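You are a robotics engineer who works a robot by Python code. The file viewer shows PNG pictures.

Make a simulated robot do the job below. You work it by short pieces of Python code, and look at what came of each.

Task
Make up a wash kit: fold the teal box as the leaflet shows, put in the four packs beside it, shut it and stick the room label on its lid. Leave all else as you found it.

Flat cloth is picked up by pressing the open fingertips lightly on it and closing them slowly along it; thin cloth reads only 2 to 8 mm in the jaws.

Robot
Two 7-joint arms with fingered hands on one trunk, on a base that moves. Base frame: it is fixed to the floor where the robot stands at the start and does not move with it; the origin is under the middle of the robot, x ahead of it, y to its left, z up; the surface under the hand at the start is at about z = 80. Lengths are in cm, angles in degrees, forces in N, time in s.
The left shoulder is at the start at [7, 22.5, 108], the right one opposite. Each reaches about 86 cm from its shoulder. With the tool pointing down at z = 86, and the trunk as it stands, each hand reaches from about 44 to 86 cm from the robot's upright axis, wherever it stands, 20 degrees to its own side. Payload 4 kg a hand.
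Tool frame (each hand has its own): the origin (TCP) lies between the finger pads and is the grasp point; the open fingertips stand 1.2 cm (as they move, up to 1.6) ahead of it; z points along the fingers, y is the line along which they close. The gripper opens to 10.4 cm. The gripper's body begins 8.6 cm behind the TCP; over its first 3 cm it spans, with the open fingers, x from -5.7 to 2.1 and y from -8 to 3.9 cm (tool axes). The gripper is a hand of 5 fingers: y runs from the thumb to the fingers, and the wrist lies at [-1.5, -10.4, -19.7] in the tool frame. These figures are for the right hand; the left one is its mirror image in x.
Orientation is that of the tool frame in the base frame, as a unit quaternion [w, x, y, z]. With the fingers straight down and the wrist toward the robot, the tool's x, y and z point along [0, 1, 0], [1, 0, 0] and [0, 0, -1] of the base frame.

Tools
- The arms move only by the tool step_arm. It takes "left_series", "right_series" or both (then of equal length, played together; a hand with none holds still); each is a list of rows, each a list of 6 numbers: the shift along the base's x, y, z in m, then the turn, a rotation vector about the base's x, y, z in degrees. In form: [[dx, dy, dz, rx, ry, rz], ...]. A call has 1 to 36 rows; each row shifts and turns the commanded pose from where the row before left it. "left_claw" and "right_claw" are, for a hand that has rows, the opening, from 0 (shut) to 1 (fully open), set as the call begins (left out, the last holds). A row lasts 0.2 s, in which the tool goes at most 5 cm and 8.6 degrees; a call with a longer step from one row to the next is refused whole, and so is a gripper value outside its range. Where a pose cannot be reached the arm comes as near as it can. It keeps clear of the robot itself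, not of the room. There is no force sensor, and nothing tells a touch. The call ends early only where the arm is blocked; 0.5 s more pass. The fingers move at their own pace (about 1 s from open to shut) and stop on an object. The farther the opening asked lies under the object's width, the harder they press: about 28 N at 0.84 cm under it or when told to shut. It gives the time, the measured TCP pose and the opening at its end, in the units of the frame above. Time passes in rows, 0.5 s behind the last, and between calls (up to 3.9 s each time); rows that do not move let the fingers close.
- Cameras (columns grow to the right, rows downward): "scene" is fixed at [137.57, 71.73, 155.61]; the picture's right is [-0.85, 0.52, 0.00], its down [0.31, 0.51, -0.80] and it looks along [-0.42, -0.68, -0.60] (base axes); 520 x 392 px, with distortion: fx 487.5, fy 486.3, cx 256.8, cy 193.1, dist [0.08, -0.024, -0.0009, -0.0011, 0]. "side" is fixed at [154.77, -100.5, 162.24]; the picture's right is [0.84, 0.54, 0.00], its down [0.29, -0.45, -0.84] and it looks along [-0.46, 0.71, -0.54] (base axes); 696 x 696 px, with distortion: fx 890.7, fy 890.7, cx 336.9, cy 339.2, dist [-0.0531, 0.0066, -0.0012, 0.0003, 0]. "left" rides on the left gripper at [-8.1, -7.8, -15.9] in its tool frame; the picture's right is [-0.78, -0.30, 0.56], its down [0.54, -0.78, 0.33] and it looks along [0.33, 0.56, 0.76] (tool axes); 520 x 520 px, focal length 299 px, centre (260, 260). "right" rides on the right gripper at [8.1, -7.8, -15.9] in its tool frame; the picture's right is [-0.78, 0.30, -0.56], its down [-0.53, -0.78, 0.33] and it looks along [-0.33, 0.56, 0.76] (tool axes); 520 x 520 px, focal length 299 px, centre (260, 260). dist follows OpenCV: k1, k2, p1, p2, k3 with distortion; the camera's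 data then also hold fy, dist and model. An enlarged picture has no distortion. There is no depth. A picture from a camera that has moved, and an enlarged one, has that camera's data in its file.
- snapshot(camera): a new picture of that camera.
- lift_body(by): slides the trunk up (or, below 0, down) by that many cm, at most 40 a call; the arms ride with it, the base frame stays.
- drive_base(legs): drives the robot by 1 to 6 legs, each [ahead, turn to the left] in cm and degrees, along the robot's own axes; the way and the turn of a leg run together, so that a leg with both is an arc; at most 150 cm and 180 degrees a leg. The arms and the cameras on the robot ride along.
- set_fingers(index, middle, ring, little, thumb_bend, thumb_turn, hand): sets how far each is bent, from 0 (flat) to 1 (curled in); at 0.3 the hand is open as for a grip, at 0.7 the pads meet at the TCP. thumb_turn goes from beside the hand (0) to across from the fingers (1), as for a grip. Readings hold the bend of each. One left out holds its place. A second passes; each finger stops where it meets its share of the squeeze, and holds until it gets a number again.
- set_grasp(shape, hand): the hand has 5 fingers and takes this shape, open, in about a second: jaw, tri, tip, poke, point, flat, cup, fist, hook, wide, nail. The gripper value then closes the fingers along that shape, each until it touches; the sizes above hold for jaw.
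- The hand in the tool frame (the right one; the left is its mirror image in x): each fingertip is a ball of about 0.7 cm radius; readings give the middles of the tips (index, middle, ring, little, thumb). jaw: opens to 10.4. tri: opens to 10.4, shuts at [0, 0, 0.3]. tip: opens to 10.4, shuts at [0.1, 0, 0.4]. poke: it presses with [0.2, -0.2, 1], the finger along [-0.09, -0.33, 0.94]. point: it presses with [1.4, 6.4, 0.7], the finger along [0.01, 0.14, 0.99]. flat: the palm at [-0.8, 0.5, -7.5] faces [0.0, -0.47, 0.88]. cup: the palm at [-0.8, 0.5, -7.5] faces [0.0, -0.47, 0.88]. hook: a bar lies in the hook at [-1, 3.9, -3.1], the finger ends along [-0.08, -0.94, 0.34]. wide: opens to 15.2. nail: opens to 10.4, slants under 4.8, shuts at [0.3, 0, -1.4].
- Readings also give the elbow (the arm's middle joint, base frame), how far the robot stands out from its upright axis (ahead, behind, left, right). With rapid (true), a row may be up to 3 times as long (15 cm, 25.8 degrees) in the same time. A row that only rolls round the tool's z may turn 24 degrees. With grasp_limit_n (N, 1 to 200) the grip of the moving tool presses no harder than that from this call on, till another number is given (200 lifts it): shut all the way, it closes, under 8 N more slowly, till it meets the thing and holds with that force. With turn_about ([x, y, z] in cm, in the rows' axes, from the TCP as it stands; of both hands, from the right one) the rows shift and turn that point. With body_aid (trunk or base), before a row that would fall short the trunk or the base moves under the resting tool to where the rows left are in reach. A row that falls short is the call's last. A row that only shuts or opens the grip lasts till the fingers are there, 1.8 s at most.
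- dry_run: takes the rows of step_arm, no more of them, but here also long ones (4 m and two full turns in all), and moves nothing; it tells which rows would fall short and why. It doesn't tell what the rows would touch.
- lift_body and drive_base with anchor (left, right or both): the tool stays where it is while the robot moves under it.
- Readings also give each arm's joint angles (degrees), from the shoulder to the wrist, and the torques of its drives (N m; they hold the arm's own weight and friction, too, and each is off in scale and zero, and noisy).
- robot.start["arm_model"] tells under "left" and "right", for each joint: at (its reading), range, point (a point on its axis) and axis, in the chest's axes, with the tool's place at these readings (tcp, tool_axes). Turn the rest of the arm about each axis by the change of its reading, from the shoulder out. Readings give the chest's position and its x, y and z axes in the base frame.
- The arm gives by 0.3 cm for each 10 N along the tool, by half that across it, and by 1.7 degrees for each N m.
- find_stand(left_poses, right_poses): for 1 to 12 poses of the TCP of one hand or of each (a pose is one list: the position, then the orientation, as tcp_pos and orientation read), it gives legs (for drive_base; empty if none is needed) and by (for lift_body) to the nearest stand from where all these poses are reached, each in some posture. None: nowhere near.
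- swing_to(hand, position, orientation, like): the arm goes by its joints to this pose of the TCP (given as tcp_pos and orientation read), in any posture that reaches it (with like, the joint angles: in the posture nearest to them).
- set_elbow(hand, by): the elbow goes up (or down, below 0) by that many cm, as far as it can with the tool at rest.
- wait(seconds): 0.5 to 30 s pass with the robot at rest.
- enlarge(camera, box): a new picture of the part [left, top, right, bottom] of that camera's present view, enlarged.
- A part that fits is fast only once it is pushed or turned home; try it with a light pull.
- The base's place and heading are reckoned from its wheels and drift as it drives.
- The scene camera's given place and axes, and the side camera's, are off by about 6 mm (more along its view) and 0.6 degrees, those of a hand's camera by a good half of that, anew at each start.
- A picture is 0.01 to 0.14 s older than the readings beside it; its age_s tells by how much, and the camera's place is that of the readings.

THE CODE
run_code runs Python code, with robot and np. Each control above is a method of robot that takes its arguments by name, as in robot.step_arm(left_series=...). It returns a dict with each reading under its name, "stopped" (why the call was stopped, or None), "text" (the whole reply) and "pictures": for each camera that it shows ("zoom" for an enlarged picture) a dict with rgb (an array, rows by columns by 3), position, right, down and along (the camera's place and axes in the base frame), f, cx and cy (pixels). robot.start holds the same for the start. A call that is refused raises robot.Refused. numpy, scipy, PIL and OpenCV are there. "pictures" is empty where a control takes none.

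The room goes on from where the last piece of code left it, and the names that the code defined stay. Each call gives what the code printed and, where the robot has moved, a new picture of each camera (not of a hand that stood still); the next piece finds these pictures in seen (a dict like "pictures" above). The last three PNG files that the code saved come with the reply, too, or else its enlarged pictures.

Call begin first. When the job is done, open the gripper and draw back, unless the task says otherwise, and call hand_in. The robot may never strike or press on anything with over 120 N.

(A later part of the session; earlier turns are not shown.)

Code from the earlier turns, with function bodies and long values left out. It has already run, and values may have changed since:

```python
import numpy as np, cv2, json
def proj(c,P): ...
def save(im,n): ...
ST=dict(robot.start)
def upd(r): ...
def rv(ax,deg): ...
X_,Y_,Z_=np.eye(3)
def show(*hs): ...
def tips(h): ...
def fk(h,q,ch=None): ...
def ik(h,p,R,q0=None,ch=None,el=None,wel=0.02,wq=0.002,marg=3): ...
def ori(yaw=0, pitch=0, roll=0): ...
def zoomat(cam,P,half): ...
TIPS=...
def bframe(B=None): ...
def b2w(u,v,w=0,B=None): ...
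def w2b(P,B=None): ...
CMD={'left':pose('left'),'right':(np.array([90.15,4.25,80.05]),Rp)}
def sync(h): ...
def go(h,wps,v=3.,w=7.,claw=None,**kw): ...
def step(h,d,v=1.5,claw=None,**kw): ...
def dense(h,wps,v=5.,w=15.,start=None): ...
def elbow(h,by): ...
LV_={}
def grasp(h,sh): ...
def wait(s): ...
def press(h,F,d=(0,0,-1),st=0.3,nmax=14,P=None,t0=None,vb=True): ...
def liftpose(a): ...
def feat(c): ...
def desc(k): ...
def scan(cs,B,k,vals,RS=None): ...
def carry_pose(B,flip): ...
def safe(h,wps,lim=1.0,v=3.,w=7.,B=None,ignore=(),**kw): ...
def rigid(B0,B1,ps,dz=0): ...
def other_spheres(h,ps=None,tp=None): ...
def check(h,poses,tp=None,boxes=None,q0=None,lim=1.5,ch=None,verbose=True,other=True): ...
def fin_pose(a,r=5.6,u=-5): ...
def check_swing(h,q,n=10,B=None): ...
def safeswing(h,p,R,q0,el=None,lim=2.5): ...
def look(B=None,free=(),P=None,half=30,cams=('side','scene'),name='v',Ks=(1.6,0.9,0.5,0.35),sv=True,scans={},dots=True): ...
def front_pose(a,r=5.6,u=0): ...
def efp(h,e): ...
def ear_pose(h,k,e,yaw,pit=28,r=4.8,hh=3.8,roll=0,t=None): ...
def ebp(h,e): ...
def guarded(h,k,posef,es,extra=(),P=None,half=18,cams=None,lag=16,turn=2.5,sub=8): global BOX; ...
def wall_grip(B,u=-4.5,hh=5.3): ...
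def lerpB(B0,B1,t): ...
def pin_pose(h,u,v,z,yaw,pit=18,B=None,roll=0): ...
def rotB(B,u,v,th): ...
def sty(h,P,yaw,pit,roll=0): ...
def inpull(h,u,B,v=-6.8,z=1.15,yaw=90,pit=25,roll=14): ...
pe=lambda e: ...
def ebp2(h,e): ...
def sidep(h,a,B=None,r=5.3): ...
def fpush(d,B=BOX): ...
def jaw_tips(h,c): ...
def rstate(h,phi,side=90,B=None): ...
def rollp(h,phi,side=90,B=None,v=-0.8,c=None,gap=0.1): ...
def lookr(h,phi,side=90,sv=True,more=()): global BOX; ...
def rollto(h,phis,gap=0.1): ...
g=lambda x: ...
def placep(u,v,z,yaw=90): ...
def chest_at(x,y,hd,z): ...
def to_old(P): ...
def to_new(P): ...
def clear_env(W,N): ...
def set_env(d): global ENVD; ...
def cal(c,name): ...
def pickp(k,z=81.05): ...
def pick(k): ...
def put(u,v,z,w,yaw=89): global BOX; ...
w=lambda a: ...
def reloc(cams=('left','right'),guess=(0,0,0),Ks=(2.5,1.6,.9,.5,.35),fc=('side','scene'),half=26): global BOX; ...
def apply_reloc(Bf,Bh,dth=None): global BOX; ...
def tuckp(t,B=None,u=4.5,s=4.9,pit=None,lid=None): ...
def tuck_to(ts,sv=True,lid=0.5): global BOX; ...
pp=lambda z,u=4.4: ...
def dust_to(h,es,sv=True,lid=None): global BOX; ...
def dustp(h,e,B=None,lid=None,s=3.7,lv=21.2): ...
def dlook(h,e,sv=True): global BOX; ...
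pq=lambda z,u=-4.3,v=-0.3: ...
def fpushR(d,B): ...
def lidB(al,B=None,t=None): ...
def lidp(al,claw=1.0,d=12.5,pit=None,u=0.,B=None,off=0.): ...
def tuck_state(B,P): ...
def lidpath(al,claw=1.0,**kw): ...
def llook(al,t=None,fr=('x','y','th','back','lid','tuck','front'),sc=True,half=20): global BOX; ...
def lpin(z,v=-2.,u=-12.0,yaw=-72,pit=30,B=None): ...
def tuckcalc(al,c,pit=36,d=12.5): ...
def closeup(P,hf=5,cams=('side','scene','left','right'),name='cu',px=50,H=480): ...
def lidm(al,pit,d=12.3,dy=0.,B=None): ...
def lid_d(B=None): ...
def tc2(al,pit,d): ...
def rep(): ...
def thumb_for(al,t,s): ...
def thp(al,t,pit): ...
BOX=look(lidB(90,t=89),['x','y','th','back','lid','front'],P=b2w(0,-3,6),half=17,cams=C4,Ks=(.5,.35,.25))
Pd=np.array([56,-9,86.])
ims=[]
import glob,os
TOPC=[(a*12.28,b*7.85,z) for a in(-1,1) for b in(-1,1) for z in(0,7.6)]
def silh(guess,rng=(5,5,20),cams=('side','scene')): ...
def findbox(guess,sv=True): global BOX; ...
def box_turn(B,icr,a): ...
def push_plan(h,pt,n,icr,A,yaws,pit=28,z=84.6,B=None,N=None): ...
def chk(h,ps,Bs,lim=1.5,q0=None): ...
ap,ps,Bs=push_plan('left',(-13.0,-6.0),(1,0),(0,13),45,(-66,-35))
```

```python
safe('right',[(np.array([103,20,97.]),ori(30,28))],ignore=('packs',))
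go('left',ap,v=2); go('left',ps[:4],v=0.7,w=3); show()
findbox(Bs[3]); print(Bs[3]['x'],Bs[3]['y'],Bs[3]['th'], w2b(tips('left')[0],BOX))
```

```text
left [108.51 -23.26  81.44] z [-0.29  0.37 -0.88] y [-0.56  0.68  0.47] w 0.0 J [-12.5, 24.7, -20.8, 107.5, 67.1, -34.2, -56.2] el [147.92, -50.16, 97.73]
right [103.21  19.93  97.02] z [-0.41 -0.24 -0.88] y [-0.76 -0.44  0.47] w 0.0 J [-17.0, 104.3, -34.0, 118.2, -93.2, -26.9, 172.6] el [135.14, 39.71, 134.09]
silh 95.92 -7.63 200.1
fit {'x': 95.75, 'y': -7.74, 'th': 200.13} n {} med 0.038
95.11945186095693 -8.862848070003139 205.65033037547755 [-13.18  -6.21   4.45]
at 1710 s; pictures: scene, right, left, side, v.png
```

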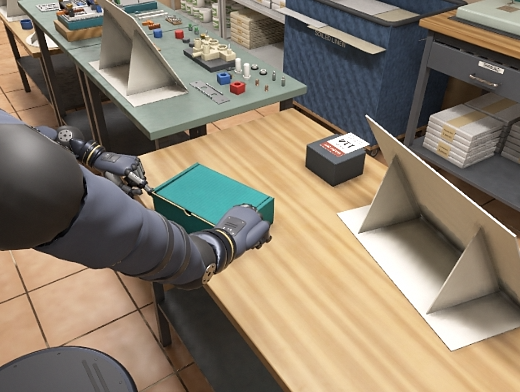

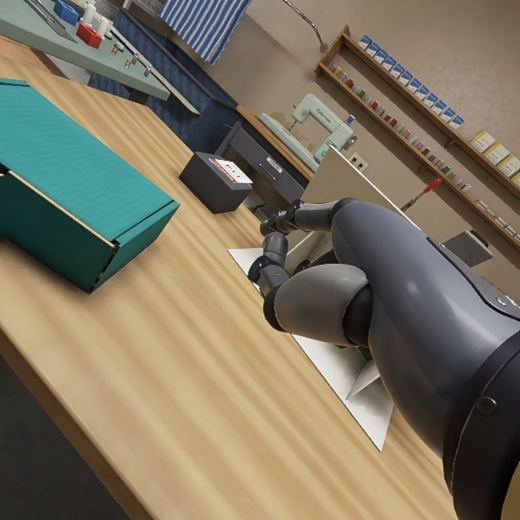

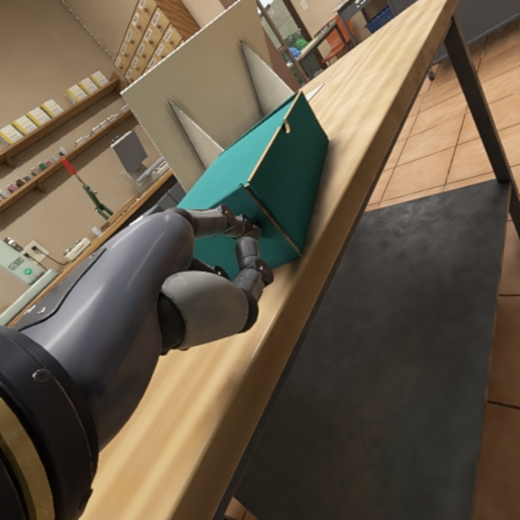

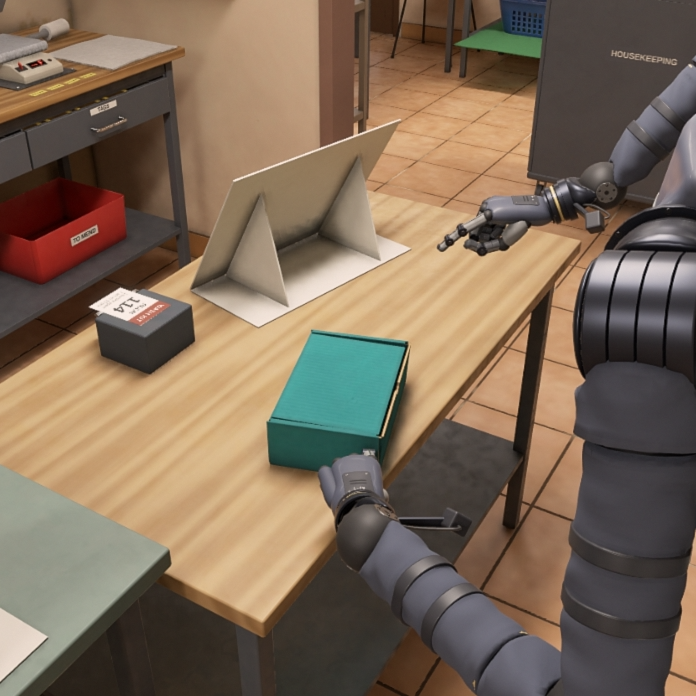

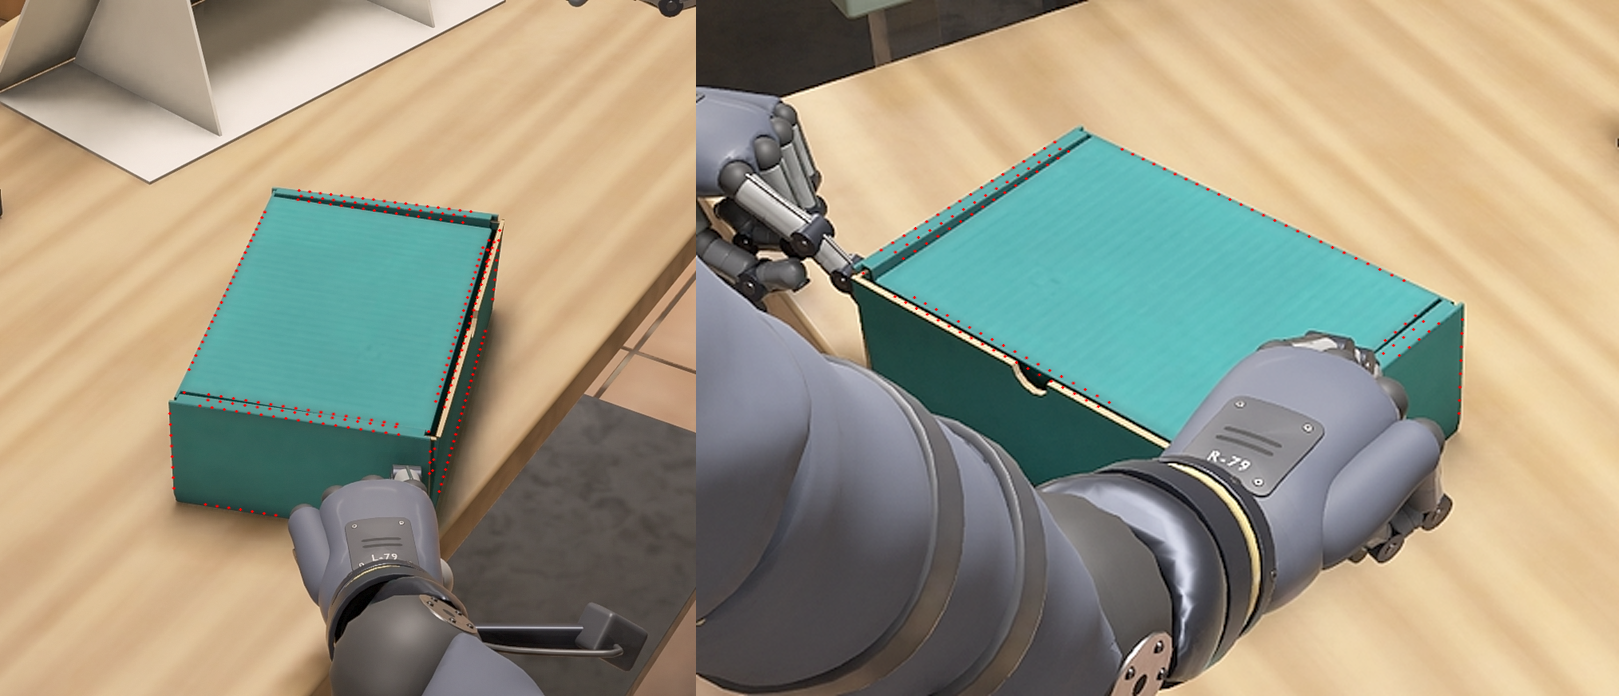

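```python
M=bframe(BOX)[1]
safe('left',[(CMD['left'][0]-M[:,0]*2,None),(CMD['left'][0]-M[:,0]*5+[0,0,8],None),(np.array([105,-42,95.]),ori(-45,30))],lim=-0.3,ignore=('packs',))
elbow('right',-32); sync('right'); show()
ap,ps,Bs=push_plan('right',(10.5,-8.65),(0,1),(-11.6,0),90,(30,82),pit=26)
chk('right',ap+ps,[BOX]*2+Bs); print(Bs[-1]['x'],Bs[-1]['y'])
```

```text
left [105.01 -41.98  94.72] z [-0.35  0.36 -0.87] y [-0.61  0.61  0.5 ] w 9.59 J [-16.2, 45.6, 5.9, 114.3, 94.8, -44.0, -54.8] el [148.2, -60.78, 105.12]
right [103.2   19.92  97.02] z [-0.41 -0.24 -0.88] y [-0.76 -0.44  0.47] w 0.0 J [-17.1, 104.3, -34.0, 118.2, -93.2, -26.8, 172.6] el [135.14, 39.71, 134.09]
[106.4   9.8  87.8] e0.0 [  1  78 -53 121 -54 -22 113] {}
[105.6   9.5  81.8] e0.0 [ -1  68 -53 110 -67 -18 119] {'front': (1.11, 'index3')}
[104.5   9.1  81.8] e0.0 [  2  67 -54 109 -63 -17 116] {'front': (-0.09, 'index3'), 'sideP': (1.1, 'index3')}
[101.1   9.3  81.8] e0.0 [  4  63 -47 103 -68  -5 119] {'front': (-0.09, 'index3'), 'sideP': (1.1, 'index3')}
[97.7  9.  81.8] e0.0 [  6  57 -40  96 -66   7 113] {'front': (-0.1, 'index3'), 'sideP': (1.09, 'index3')}
[94.3  8.3 81.8] e0.0 [ 12  52 -39  88 -65  17 108] {'front': (-0.1, 'index3'), 'sideP': (1.09, 'index3')}
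[91.2  7.3 81.8] e0.0 [ 19  47 -40  79 -64  26 105] {'front': (-0.1, 'index3'), 'sideP': (1.09, 'index3')}
[88.1  5.8 81.8] e0.0 [ 26  41 -40  70 -64  34 100] {'front': (-0.1, 'index3'), 'sideP': (1.08, 'index3')}
[85.4  4.  81.8] e0.0 [ 32  35 -41  59 -64  41  96] {'front': (-0.1, 'index3'), 'sideP': (1.08, 'index3')}
[82.8  1.8 81.8] e0.0 [ 39  28 -42  47 -64  48  90] {'front': (-0.11, 'index3'), 'sideP': (1.08, 'index3')}
[80.6 -0.6 81.8] e0.0 [ 48  20 -42  29 -63  56  82] {'front': (-0.11, 'index3'), 'sideP': (1.07, 'index3')}
[78.8 -3.3 81.8] e1.3 [ 57  10 -43   7 -62  61  71] {'front': (-0.11, 'index3'), 'sideP': (1.07, 'index3')}
[77.3 -6.2 81.8] e3.5 [ 58   7 -43   7 -64  59  71] {'front': (-0.11, 'index3'), 'sideP': (1.07, 'index3')}
[76.2 -9.2 81.8] e5.6 [ 59   5 -44   7 -65  58  71] {'front': (-0.11, 'index3'), 'sideP': (1.06, 'index3')}
[ 75.4 -12.3  81.8] e7.4 [ 60   2 -45   7 -67  57  70] {'front': (-0.11, 'index3'), 'sideP': (1.06, 'index3')}
88.85002830582253 -22.624393841458794
at 1713 s; pictures: scene, left, side
```

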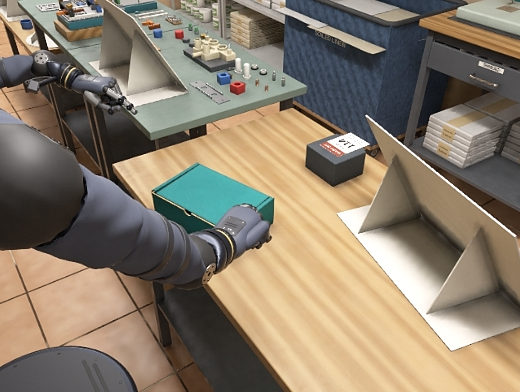

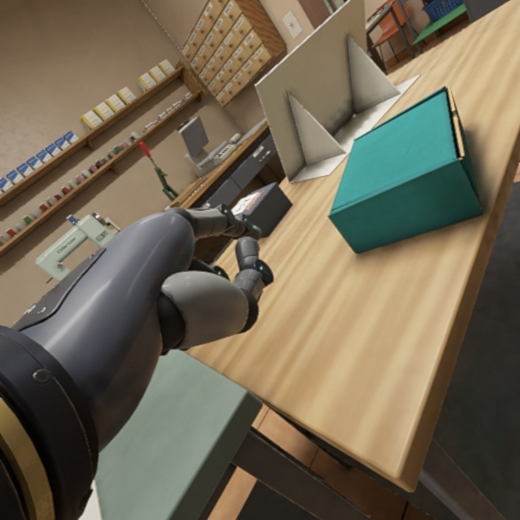

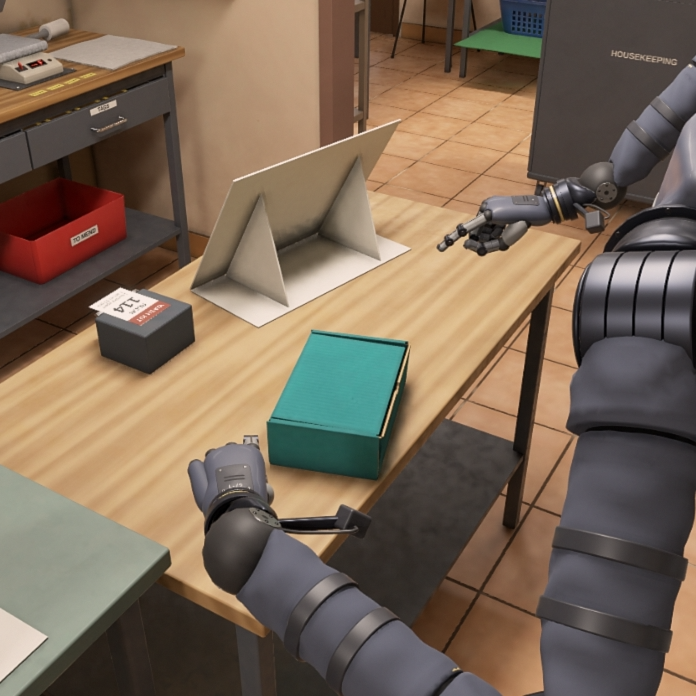

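```python
step('right',[-4,-4,9],v=3)
show('right')
p,R=np.array([97,10,104.]),ori(25,25)
q,e,pts=ik('right',p,R,q0=[10,25,-35,115,-20,-55,35]); print(q.round(),e,pts[3],check_swing('right',q))
```

```text
right [ 99.04  15.91 106.03] z [-0.41 -0.23 -0.88] y [-0.76 -0.44  0.47] w 0.0 J [-8.4, 109.7, -24.4, 125.0, -70.6, -13.7, 161.7] el [135.46, 38.81, 137.74]
[  8.  76. -23. 128.  35. -32.  41.] 0.0027526275699431176 [135.6   39.54 119.58] {}
at 1714 s; pictures: scene, right, side
```

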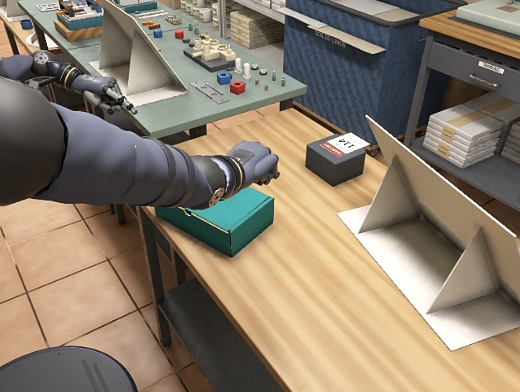

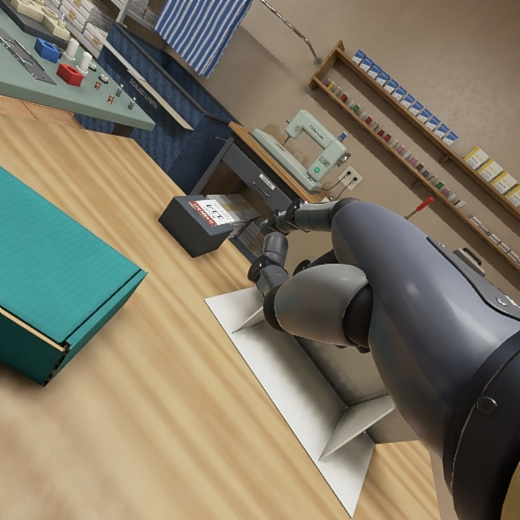

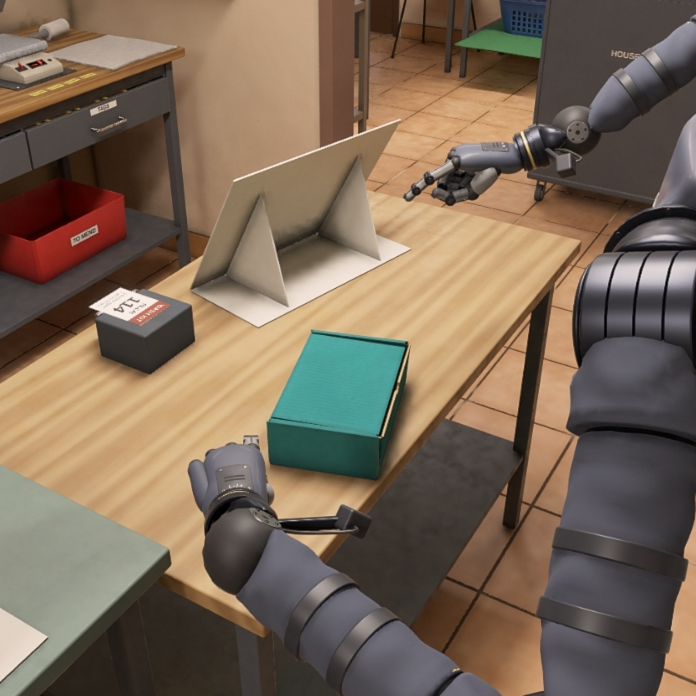

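```python
r=elbow('right',-34); print(r['text'][:200]); sync('right'); show('right')
```

```text
time_s: 1716.1
left_tcp_pos: [105.03, -41.95, 94.73]
left_orientation: [-0.099, -0.368, 0.893, 0.24]
left_grip_width: 9.59
left_shape: point
left_bend: [0.29, 1.0, 1.0, 1.0, 0.99, 0.87]
left_fingertip
right [ 99.03  16.03 106.  ] z [-0.41 -0.24 -0.88] y [-0.76 -0.44  0.47] w 0.0 J [31.2, 97.6, -54.9, 124.8, 22.0, -4.1, 61.4] el [139.02, 40.65, 130.88]
at 1716 s; pictures: scene, side
```

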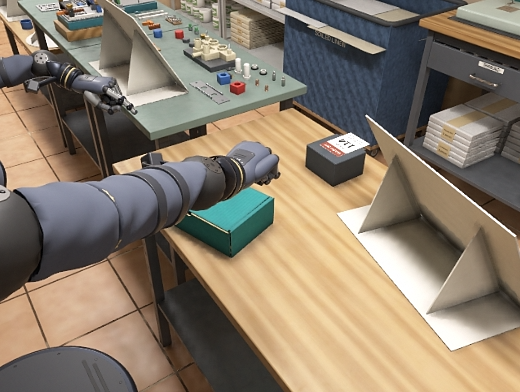

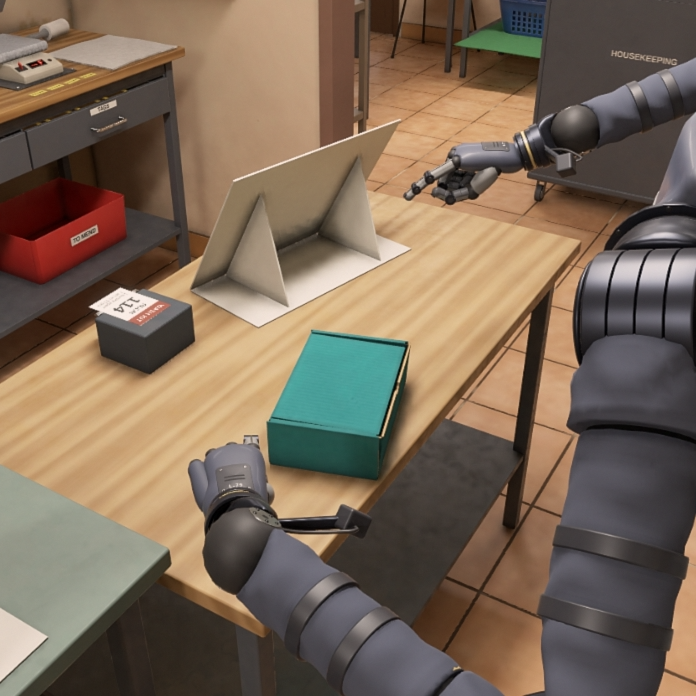

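```python
for i in range(3):
    elbow('right',-12); sync('right'); show('right')
    if ST['right_elbow'][2]<108: break
step('left',[0,0,7],v=3)
r=upd(robot.lift_body(by=-7)); sync('left'); sync('right'); show()
ap,ps,Bs=push_plan('right',(10.5,-8.65),(0,1),(-11.6,0),80,(28,70),pit=28)
chk('right',ap+ps,[BOX]*2+Bs); print(Bs[-1]['x'],Bs[-1]['y'])
```

```text
right [ 99.04  15.98 106.01] z [-0.41 -0.24 -0.88] y [-0.76 -0.44  0.47] w 0.0 J [127.4, 100.7, -141.6, 124.9, 73.2, -16.8, 3.3] el [141.52, 40.75, 123.06]
right [ 99.05  15.95 106.04] z [-0.41 -0.23 -0.88] y [-0.76 -0.44  0.47] w 0.0 J [132.5, 102.1, -145.8, 124.9, 73.8, -18.4, 1.7] el [141.74, 40.63, 122.67]
right [ 99.03  15.95 106.06] z [-0.41 -0.24 -0.88] y [-0.76 -0.44  0.47] w 0.0 J [132.5, 102.0, -145.7, 124.9, 73.8, -18.4, 1.7] el [141.74, 40.63, 122.67]
left [105.01 -42.2   94.67] z [-0.35  0.36 -0.87] y [-0.61  0.61  0.5 ] w 9.59 J [-15.7, 52.1, 11.6, 121.3, 94.7, -45.8, -42.8] el [147.13, -63.31, 101.14]
right [99.16 15.99 98.9 ] z [-0.41 -0.23 -0.88] y [-0.76 -0.44  0.47] w 0.0 J [133.3, 102.2, -146.6, 124.8, 73.8, -18.4, 1.4] el [141.8, 40.33, 115.72]
[106.4   9.6  87.6] e0.0 [  93   85 -144  132  129   31  -61] {}
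[105.7   9.3  81.6] e0.0 [  80   73 -142  122  119   42  -48] {'front': (1.11, 'index3')}
[104.5   8.9  81.6] e0.0 [  81   71 -141  121  121   42  -48] {'front': (-0.09, 'index3'), 'sideP': (1.1, 'index3')}
[101.3   9.1  81.6] e0.0 [  83   69 -140  115  116   34  -41] {'front': (-0.1, 'index3'), 'sideP': (1.09, 'index3')}
[98.   8.8 81.6] e0.0 [  84   66 -137  108  109   29  -31] {'front': (-0.1, 'index3'), 'sideP': (1.09, 'index3')}
[94.8  8.2 81.6] e0.0 [  85   62 -137  101   98   26  -18] {'front': (-0.1, 'index3'), 'sideP': (1.09, 'index3')}
[91.8  7.2 81.6] e0.0 [  87   55 -139   94   87   26   -3] {'front': (-0.1, 'index3'), 'sideP': (1.08, 'index3')}
[88.9  5.8 81.6] e0.0 [  89   48 -143   86   79   29   10] {'front': (-0.11, 'index3'), 'sideP': (1.08, 'index3')}
[86.2  4.1 81.6] e0.0 [  89   42 -144   78   71   32   22] {'front': (-0.11, 'index3'), 'sideP': (1.08, 'index3')}
[83.7  2.1 81.6] e0.0 [  87   36 -144   69   63   35   32] {'front': (-0.11, 'index3'), 'sideP': (1.07, 'index3')}
[81.6 -0.2 81.6] e0.0 [  85   30 -144   60   57   39   42] {'front': (-0.11, 'index3'), 'sideP': (1.07, 'index3')}
[79.7 -2.7 81.6] e0.0 [  82   24 -144   49   51   43   50] {'front': (-0.11, 'index3'), 'sideP': (1.06, 'index3')}
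[78.2 -5.5 81.6] e0.0 [  79   17 -144   36   46   49   58] {'front': (-0.11, 'index3'), 'sideP': (1.06, 'index3')}
[77.1 -8.3 81.6] e0.0 [  70    8 -144   13   40   59   69] {'front': (-0.11, 'index3'), 'sideP': (1.06, 'index3')}
88.32224660814164 -20.672475813224096
at 1723 s; pictures: scene, right, left, side
```

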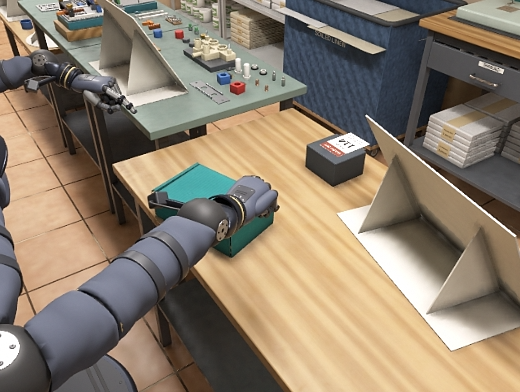

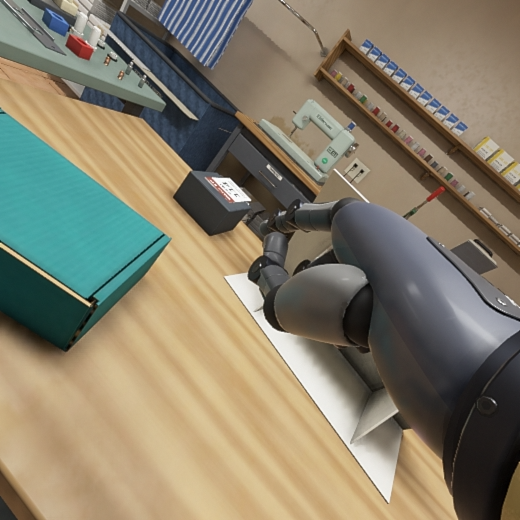

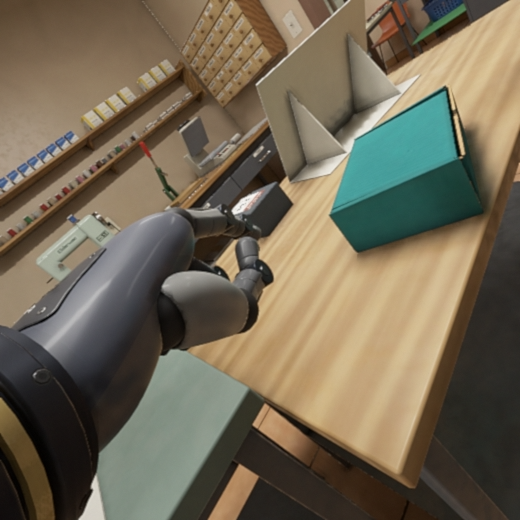

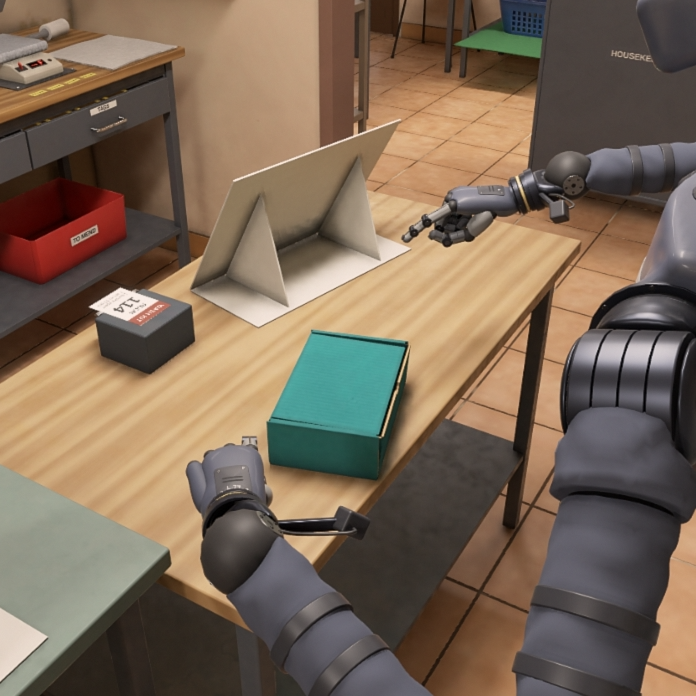

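```python
p,R=np.array([90,0,107.]),ori(20,35)
safe('right',[(p,R)],ignore=('packs',),lim=2); show('right')
q,e,pts=ik('right',p,R,q0=[25,15,-35,105,-10,-55,40],el=np.array([125,22,98.])); print(q.round(),e,pts[3],check_swing('right',q,n=20))
q0=np.array(ST['right_joint angles'])
for t in np.linspace(0,1,6): a,_,pts=fk('right',q0+(q-q0)*t); print(a.round(),pts[3].round())
```

```text
right [ 90.03   0.17 107.2 ] z [-0.54 -0.2  -0.82] y [-0.77 -0.28  0.58] w 0.0 J [107.7, 61.1, -117.9, 126.9, 10.0, -44.7, 93.3] el [121.76, 34.98, 125.57]
[ 26.  31. -16. 127.  25. -67.  20.] 0.0020340212520438593 [124.96  23.74  96.17] {}
[ 90.   0. 107.] [122.  35. 125.]
[ 91.  -6. 109.] [118.  33. 121.]
[ 91. -10. 110.] [117.  30. 115.]
[ 91. -11. 112.] [117.  28. 109.]
[ 90.  -7. 111.] [120.  26. 102.]
[ 90.  -0. 107.] [125.  24.  96.]
at 1725 s; pictures: scene, right, side
```

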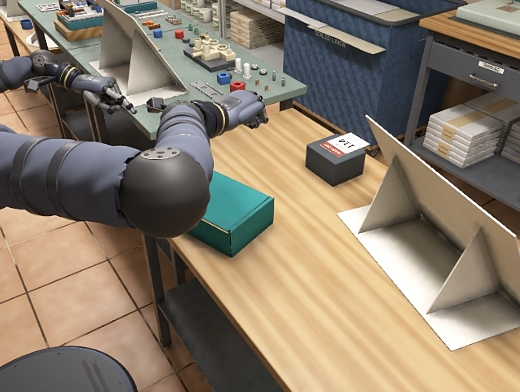

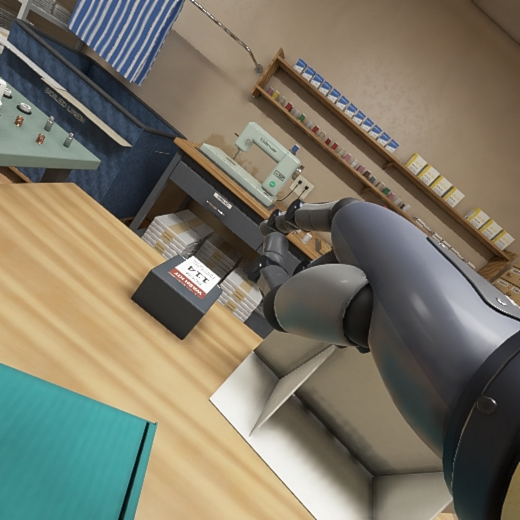

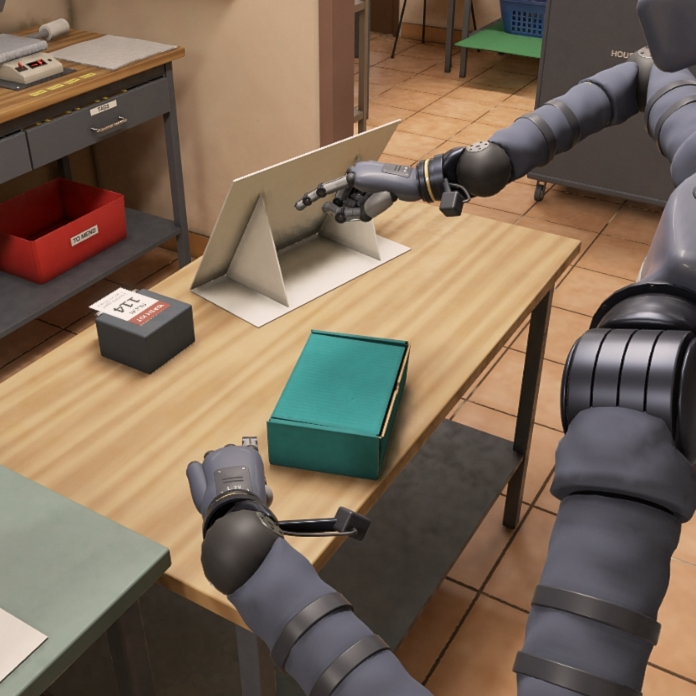

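```python
elbow('right',-28); sync('right'); show('right')
ap,ps,Bs=push_plan('right',(10.5,-8.65),(0,1),(-11.6,0),75,(30,68),pit=28)
pre=dense('right',[(np.array([99,6,95.]),ap[0][1]),ap[0]],4,10)
chk('right',pre+ap[1:]+ps,[BOX]*(len(pre)+1)+Bs); print(Bs[-1]['x'],Bs[-1]['y'])
```

```text
right [ 89.9    0.19 107.15] z [-0.54 -0.2  -0.82] y [-0.77 -0.28  0.57] w 0.0 J [28.2, 35.8, -18.5, 126.7, 26.2, -65.2, 24.6] el [124.5, 25.94, 97.76]
[ 91.7   1.4 104.7] e0.0 [ 22  40 -16 129  29 -61  23] {}
[ 93.5   2.5 102.3] e0.0 [ 16  43 -14 130  32 -57  22] {}
[95.4  3.7 99.9] e0.0 [  9  47 -11 131  36 -51  20] {}
[97.2  4.8 97.4] e0.0 [  2  51  -9 131  39 -46  17] {}
[99.  6. 95.] e0.0 [ -6  55  -6 131  42 -39  14] {}
[101.4   7.3  92.5] e0.0 [-17  55  -2 132  40 -33  13] {}
[103.8   8.5  90.1] e0.0 [-27  56   3 131  40 -26  10] {}
[106.3   9.8  87.6] e0.0 [-36  56   6 130  39 -19   8] {}
[105.5   9.5  81.6] e0.0 [-30  52  -6 121  38 -13   3] {'front': (1.11, 'index3')}
[104.4   9.1  81.6] e0.0 [-26  52  -8 120  38 -14   3] {'front': (-0.09, 'index3'), 'sideP': (1.1, 'index3')}
[101.    9.2  81.6] e0.0 [-13  60 -20 113  46 -10   2] {'front': (-0.1, 'index3'), 'sideP': (1.1, 'index3')}
[97.7  8.9 81.6] e0.0 [ 10  67 -45 107  55  -3   1] {'front': (-0.1, 'index3'), 'sideP': (1.09, 'index3')}
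[94.4  8.2 81.6] e0.0 [ 42  67 -79  99  47   5  17] {'front': (-0.1, 'index3'), 'sideP': (1.09, 'index3')}
[91.3  7.1 81.6] e0.0 [ 60  62 -99  92  39  11  31] {'front': (-0.1, 'index3'), 'sideP': (1.08, 'index3')}
[88.3  5.6 81.6] e0.0 [  69   56 -109   84   34   17   40] {'front': (-0.11, 'index3'), 'sideP': (1.08, 'index3')}
[85.6  3.8 81.6] e0.0 [  74   49 -116   75   31   23   47] {'front': (-0.11, 'index3'), 'sideP': (1.08, 'index3')}
[83.1  1.6 81.6] e0.0 [  76   42 -119   66   28   28   52] {'front': (-0.11, 'index3'), 'sideP': (1.07, 'index3')}
[81.  -0.8 81.6] e0.0 [  77   34 -122   56   27   35   57] {'front': (-0.11, 'index3'), 'sideP': (1.07, 'index3')}
[79.2 -3.5 81.6] e0.0 [  76   26 -124   44   25   41   62] {'front': (-0.11, 'index3'), 'sideP': (1.06, 'index3')}
[77.8 -6.3 81.6] e0.0 [  73   17 -126   29   23   50   66] {'front': (-0.11, 'index3'), 'sideP': (1.06, 'index3')}
88.18787370273944 -19.669466953919645
at 1728 s; pictures: scene, side
```

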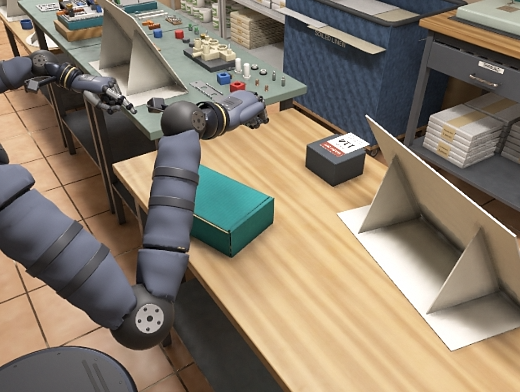

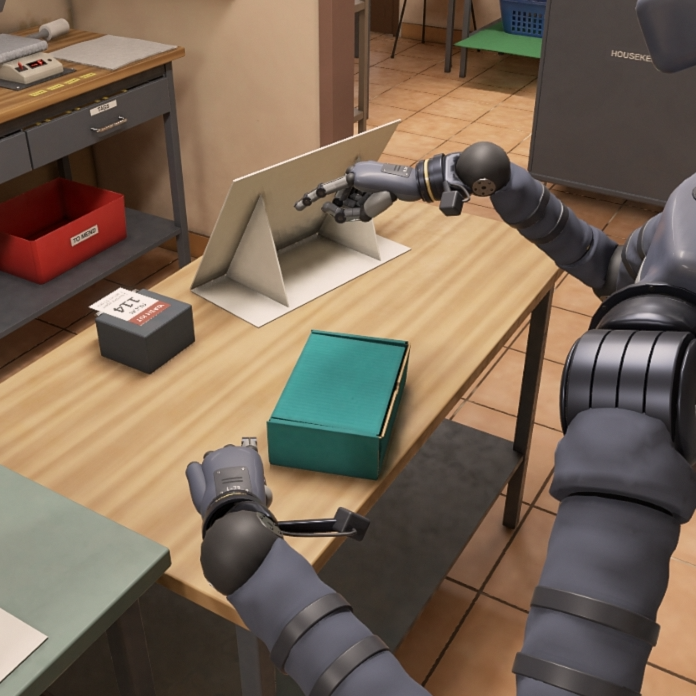

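```python
ap,ps,Bs=push_plan('right',(10.5,-8.65),(0,1),(-11.6,0),75,(26,66),pit=14)
pre=[(np.array([99,6,95.]),ap[0][1]),ap[0]]
chk('right',pre+ap[1:]+ps,[BOX]*3+Bs)
safe('right',pre,ignore=('packs',)); show('right')
go('right',ap[1:],v=2); go('right',ps[:5],v=0.7,w=3); show('right')
findbox(Bs[4]); print(Bs[4]['x'],Bs[4]['y'],Bs[4]['th'], w2b(tips('right')[0],BOX))
```

```text
[99.  6. 95.] e0.0 [ 10  51 -13 130  43 -65  19] {}
[107.    9.7  89.1] e0.0 [-25  50   6 137  41 -51  10] {}
[106.3   9.4  83.1] e0.0 [-24  45  -1 129  36 -44   6] {'front': (1.12, 'index3')}
[105.2   9.   83.1] e0.0 [-20  45  -3 127  36 -45   6] {'front': (-0.08, 'index3'), 'sideP': (1.1, 'index3')}
[101.8   9.2  83.1] e0.0 [-12  48  -7 121  44 -44   0] {'front': (-0.08, 'index3'), 'sideP': (1.1, 'index3')}
[98.4  9.  83.1] e0.0 [ -2  48 -12 114  52 -44  -8] {'front': (-0.09, 'index3'), 'sideP': (1.09, 'index3')}
[95.1  8.3 83.1] e0.0 [  7  46 -17 106  59 -46 -17] {'front': (-0.09, 'index3'), 'sideP': (1.09, 'index3')}
[92.   7.3 83.1] e0.0 [ 15  43 -20  98  64 -49 -25] {'front': (-0.09, 'index3'), 'sideP': (1.09, 'index3')}
[89.   5.9 83.1] e0.0 [ 22  39 -23  90  68 -52 -33] {'front': (-0.09, 'index3'), 'sideP': (1.09, 'index3')}
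[86.2  4.1 83.1] e0.0 [ 29  34 -25  82  71 -54 -40] {'front': (-0.09, 'index3'), 'sideP': (1.08, 'index3')}
[83.7  2.  83.1] e0.0 [ 35  30 -27  73  73 -57 -46] {'front': (-0.1, 'index3'), 'sideP': (1.08, 'index3')}
[81.5 -0.4 83.1] e0.0 [ 41  25 -29  64  75 -59 -53] {'front': (-0.1, 'index3'), 'sideP': (1.08, 'index3')}
[79.7 -3.  83.1] e0.0 [ 46  20 -30  54  76 -61 -60] {'front': (-0.1, 'index3'), 'sideP': (1.07, 'index3')}
[78.2 -5.9 83.1] e0.0 [ 52  14 -30  43  78 -62 -67] {'front': (-0.1, 'index3'), 'sideP': (1.07, 'index3')}
right [107.09   9.48  89.08] z [-0.22 -0.1  -0.97] y [-0.87 -0.42  0.24] w 0.0 J [-25.1, 56.6, 3.3, 137.4, 36.9, -47.1, 18.7] el [144.99, 35.86, 103.58]
right [91.98  7.21 83.03] z [-0.18 -0.16 -0.97] y [-0.72 -0.65  0.24] w 9.62 J [19.3, 48.8, -29.7, 98.5, 67.0, -42.6, -20.3] el [130.18, 31.54, 100.07]
silh 89.88 -11.26 227.2
fit {'x': 89.87, 'y': -11.36, 'th': 227.53} n {} med 0.048
90.8383283923282 -11.196066633769929 230.1304707668181 [10.21 -8.96  4.52]
at 1736 s; pictures: scene, right, side, v.png
```

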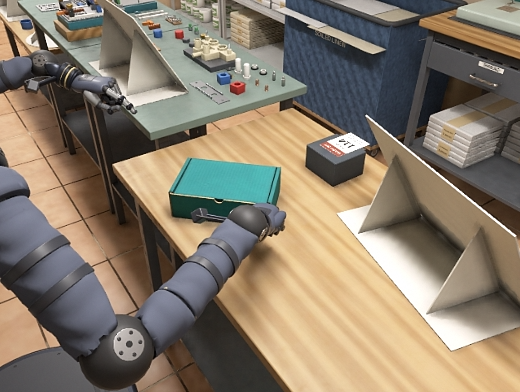

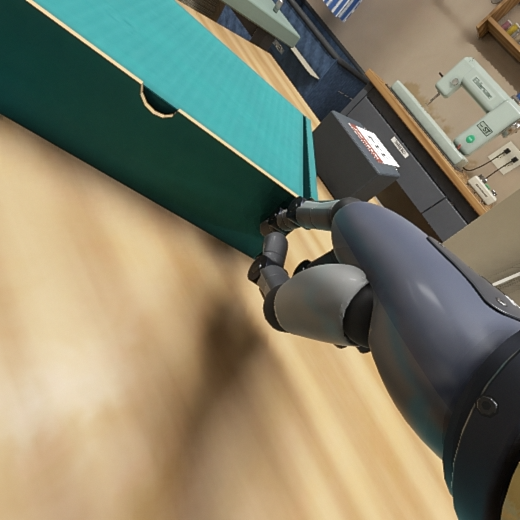

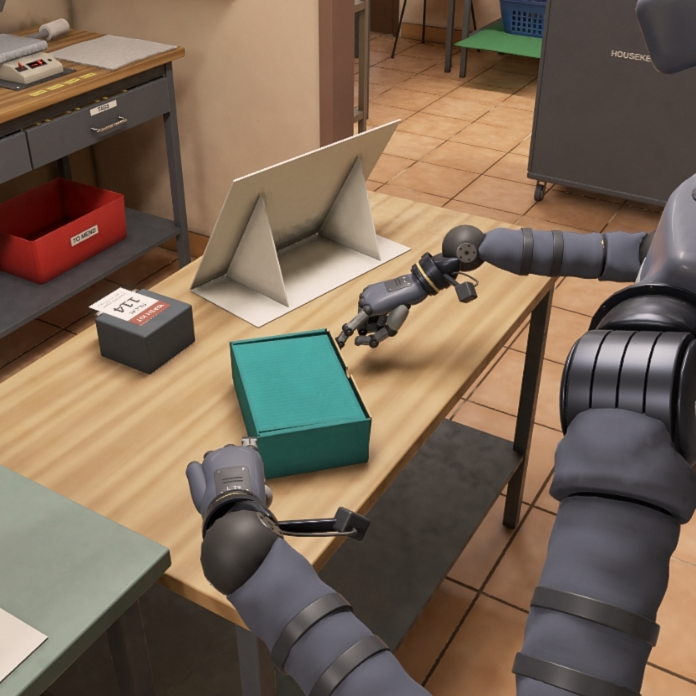

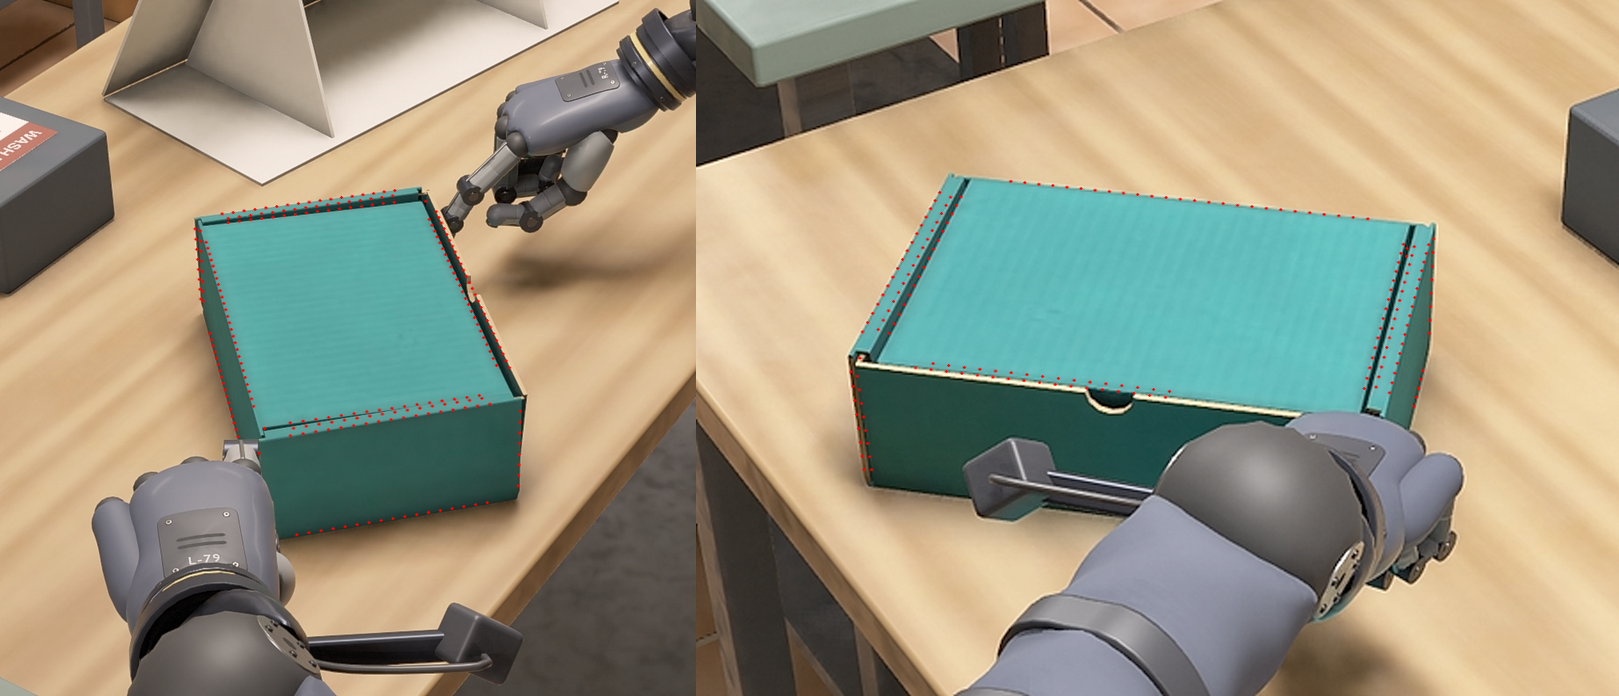

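```python
ap,ps,Bs=push_plan('right',(10.6,-8.9),(0,1),(-13,0),45,(42,66),pit=14)
chk('right',ps,Bs); print(Bs[-1]['x'],Bs[-1]['y'])
go('right',ps,v=0.7,w=3); show('right')
findbox(Bs[-1]); print(w2b(tips('right')[0],BOX))
```

```text
[91.7  7.5 83.1] e0.0 [ 19  49 -29  98  68 -42 -21] {'front': (0.26, 'index3'), 'sideP': (1.14, 'index3')}
[88.5  6.  83.1] e0.0 [ 27  44 -32  89  73 -46 -31] {'front': (0.26, 'index3'), 'sideP': (1.15, 'index3')}
[85.5  4.2 83.1] e0.0 [ 33  38 -33  80  76 -50 -39] {'front': (0.26, 'index3'), 'sideP': (1.15, 'index3')}
[82.8  2.  83.1] e0.0 [ 39  33 -35  71  79 -53 -46] {'front': (0.26, 'index3'), 'sideP': (1.15, 'index3')}
[80.4 -0.4 83.1] e0.0 [ 45  27 -36  60  81 -56 -54] {'front': (0.26, 'index3'), 'sideP': (1.16, 'index3')}
[78.4 -3.2 83.1] e0.0 [ 51  20 -36  49  83 -58 -62] {'front': (0.26, 'index3'), 'sideP': (1.16, 'index3')}
[76.7 -6.1 83.1] e0.0 [ 57  13 -36  34  84 -60 -71] {'front': (0.26, 'index3'), 'sideP': (1.16, 'index3')}
86.46773717945948 -20.71150241342841
right [76.82 -6.35 83.24] z [-0.09 -0.22 -0.97] y [-0.39 -0.89  0.24] w 9.62 J [57.5, 12.6, -36.7, 33.4, 84.6, -59.6, -71.1] el [111.78, 12.46, 104.69]
silh 85.58 -20.92 270.19
fit {'x': 85.61, 'y': -21.35, 'th': 270.13} n {} med 0.024
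[ 9.99 -8.94  4.74]
at 1743 s; pictures: scene, right, side, v.png
```

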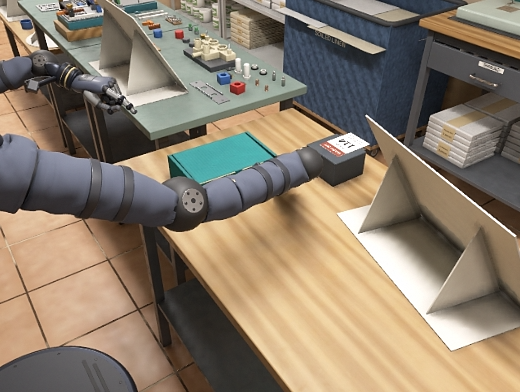

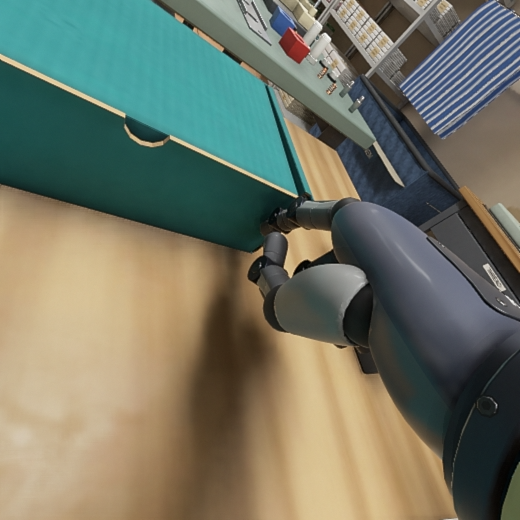

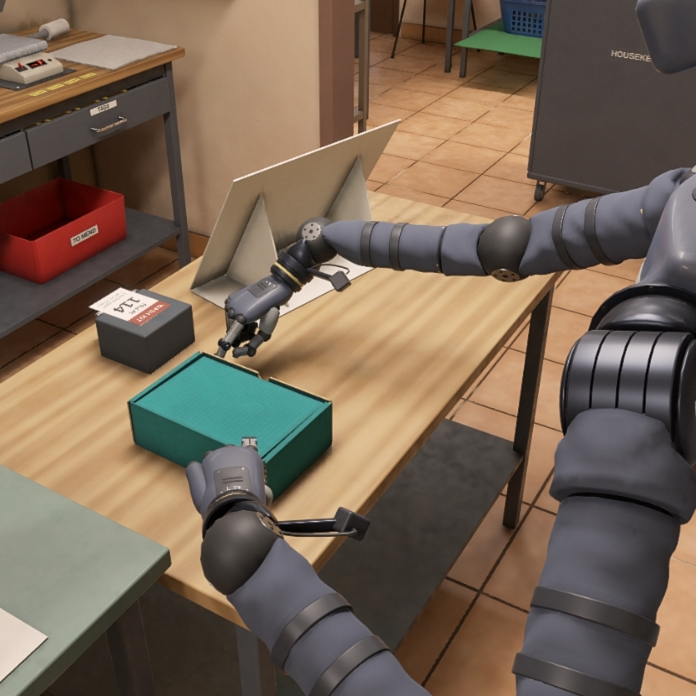

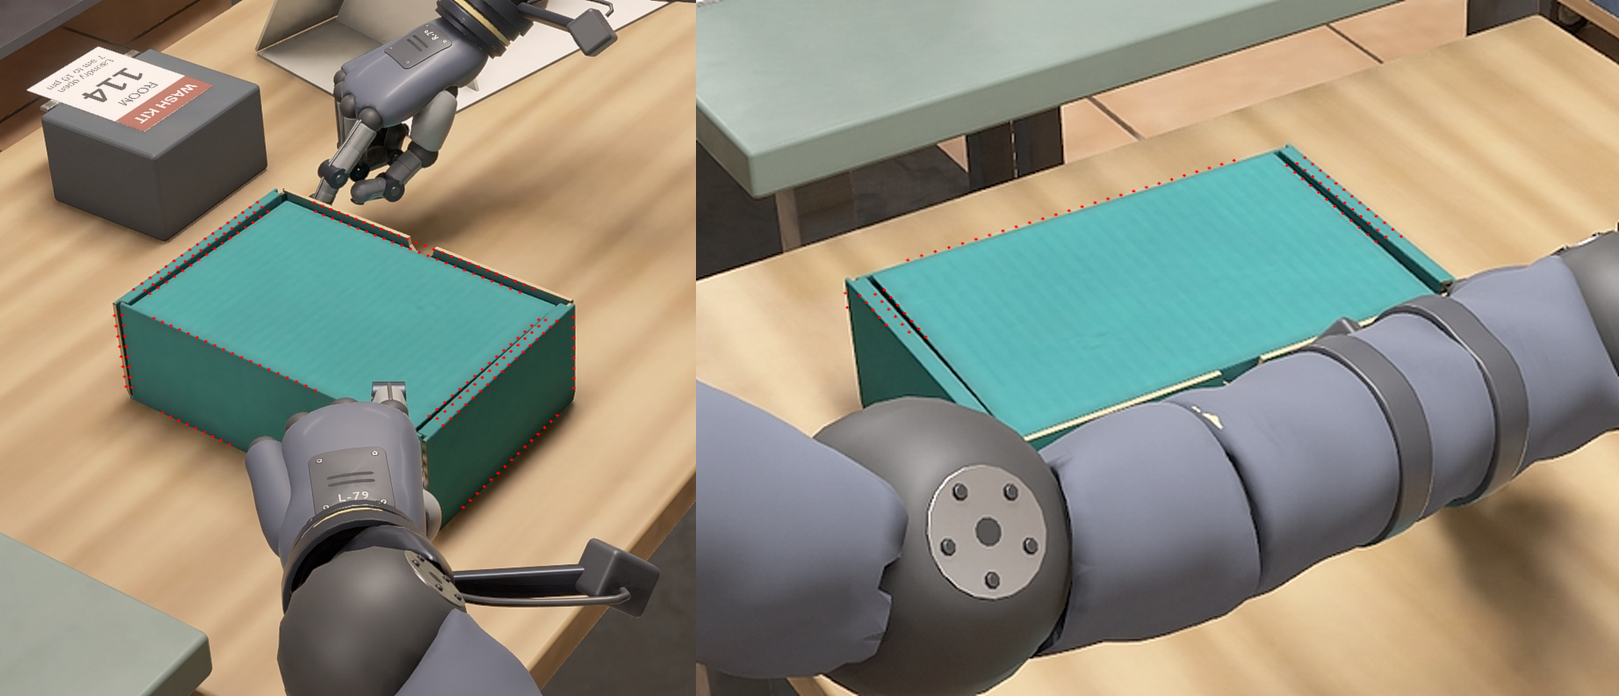

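```python
M=bframe(BOX)[1]; p=CMD['right'][0]
safe('right',[(p-M[:,1]*1.5+[1,0,0],None),(p-M[:,1]*2+[5,0,9],None),(np.array([90,8,98.]),ori(45,20))],lim=-0.3,ignore=('packs',)); show('right')
ap,ps,Bs=push_plan('left',(-10.3,8.55),(0,-1),(13,0),48,(-64,-36),pit=16)
res=chk('left',ap+ps,[BOX]*2+Bs); print(Bs[-1]['x'],Bs[-1]['y'])
assert all(e<0.5 for q,e,c in res)
safe('left',ap[:1],ignore=('packs',)); go('left',ap[1:],v=2); go('left',ps,v=0.7,w=3); show('left')
findbox(Bs[-1]); print(w2b(tips('left')[0],BOX))
```

```text
right [90.13  7.93 98.16] z [-0.24 -0.25 -0.94] y [-0.67 -0.66  0.34] w 9.62 J [29.5, 54.4, -22.3, 105.0, 78.7, -53.2, -18.3] el [127.46, 33.72, 104.54]
[ 97.4 -37.9  88.9] e0.0 [ 21  41 -16  97  85 -71 -51] {}
[ 97.4 -37.1  82.9] e0.0 [ 18  37 -18  92  84 -66 -58] {'back': (1.43, 'index3')}
[ 97.3 -35.9  82.9] e0.0 [ 18  36 -19  93  82 -66 -56] {'back': (0.23, 'index3'), 'sideM': (1.19, 'index3')}
[ 98.8 -32.5  82.9] e0.0 [ 14  35 -19 101  73 -61 -46] {'back': (0.23, 'index3'), 'sideM': (1.2, 'index3')}
[ 99.7 -28.9  82.9] e0.0 [ 11  31 -21 107  62 -59 -35] {'back': (0.23, 'index3'), 'sideM': (1.2, 'index3')}
[100.2 -25.2  82.9] e0.0 [ 10  25 -22 110  50 -59 -26] {'back': (0.23, 'index3'), 'sideM': (1.21, 'index3')}
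[100.2 -21.5  82.9] e0.0 [  9  18 -25 112  37 -60 -18] {'back': (0.24, 'index3'), 'sideM': (1.21, 'index3')}
[ 99.6 -17.9  82.9] e0.0 [  8  11 -27 111  25 -61 -12] {'back': (0.24, 'index3'), 'sideM': (1.21, 'index3')}
[ 98.6 -14.4  82.9] e0.0 [  8   4 -29 108  14 -61  -7] {'back': (0.24, 'index3'), 'sideM': (1.22, 'index3')}
81.28206777680981 -11.698957599629049
left [ 98.55 -14.25  82.83] z [-0.22  0.17 -0.96] y [-0.78  0.56  0.28] w 9.59 J [13.3, 11.3, -37.0, 108.1, 15.3, -58.2, 3.5] el [133.69, -42.92, 89.48]
silh 81.42 -10.95 316.6
fit {'x': 81.45, 'y': -11.07, 'th': 316.58} n {} med 0.044
[-10.03   8.5    4.59]
at 1756 s; pictures: scene, right, left, side, v.png
```

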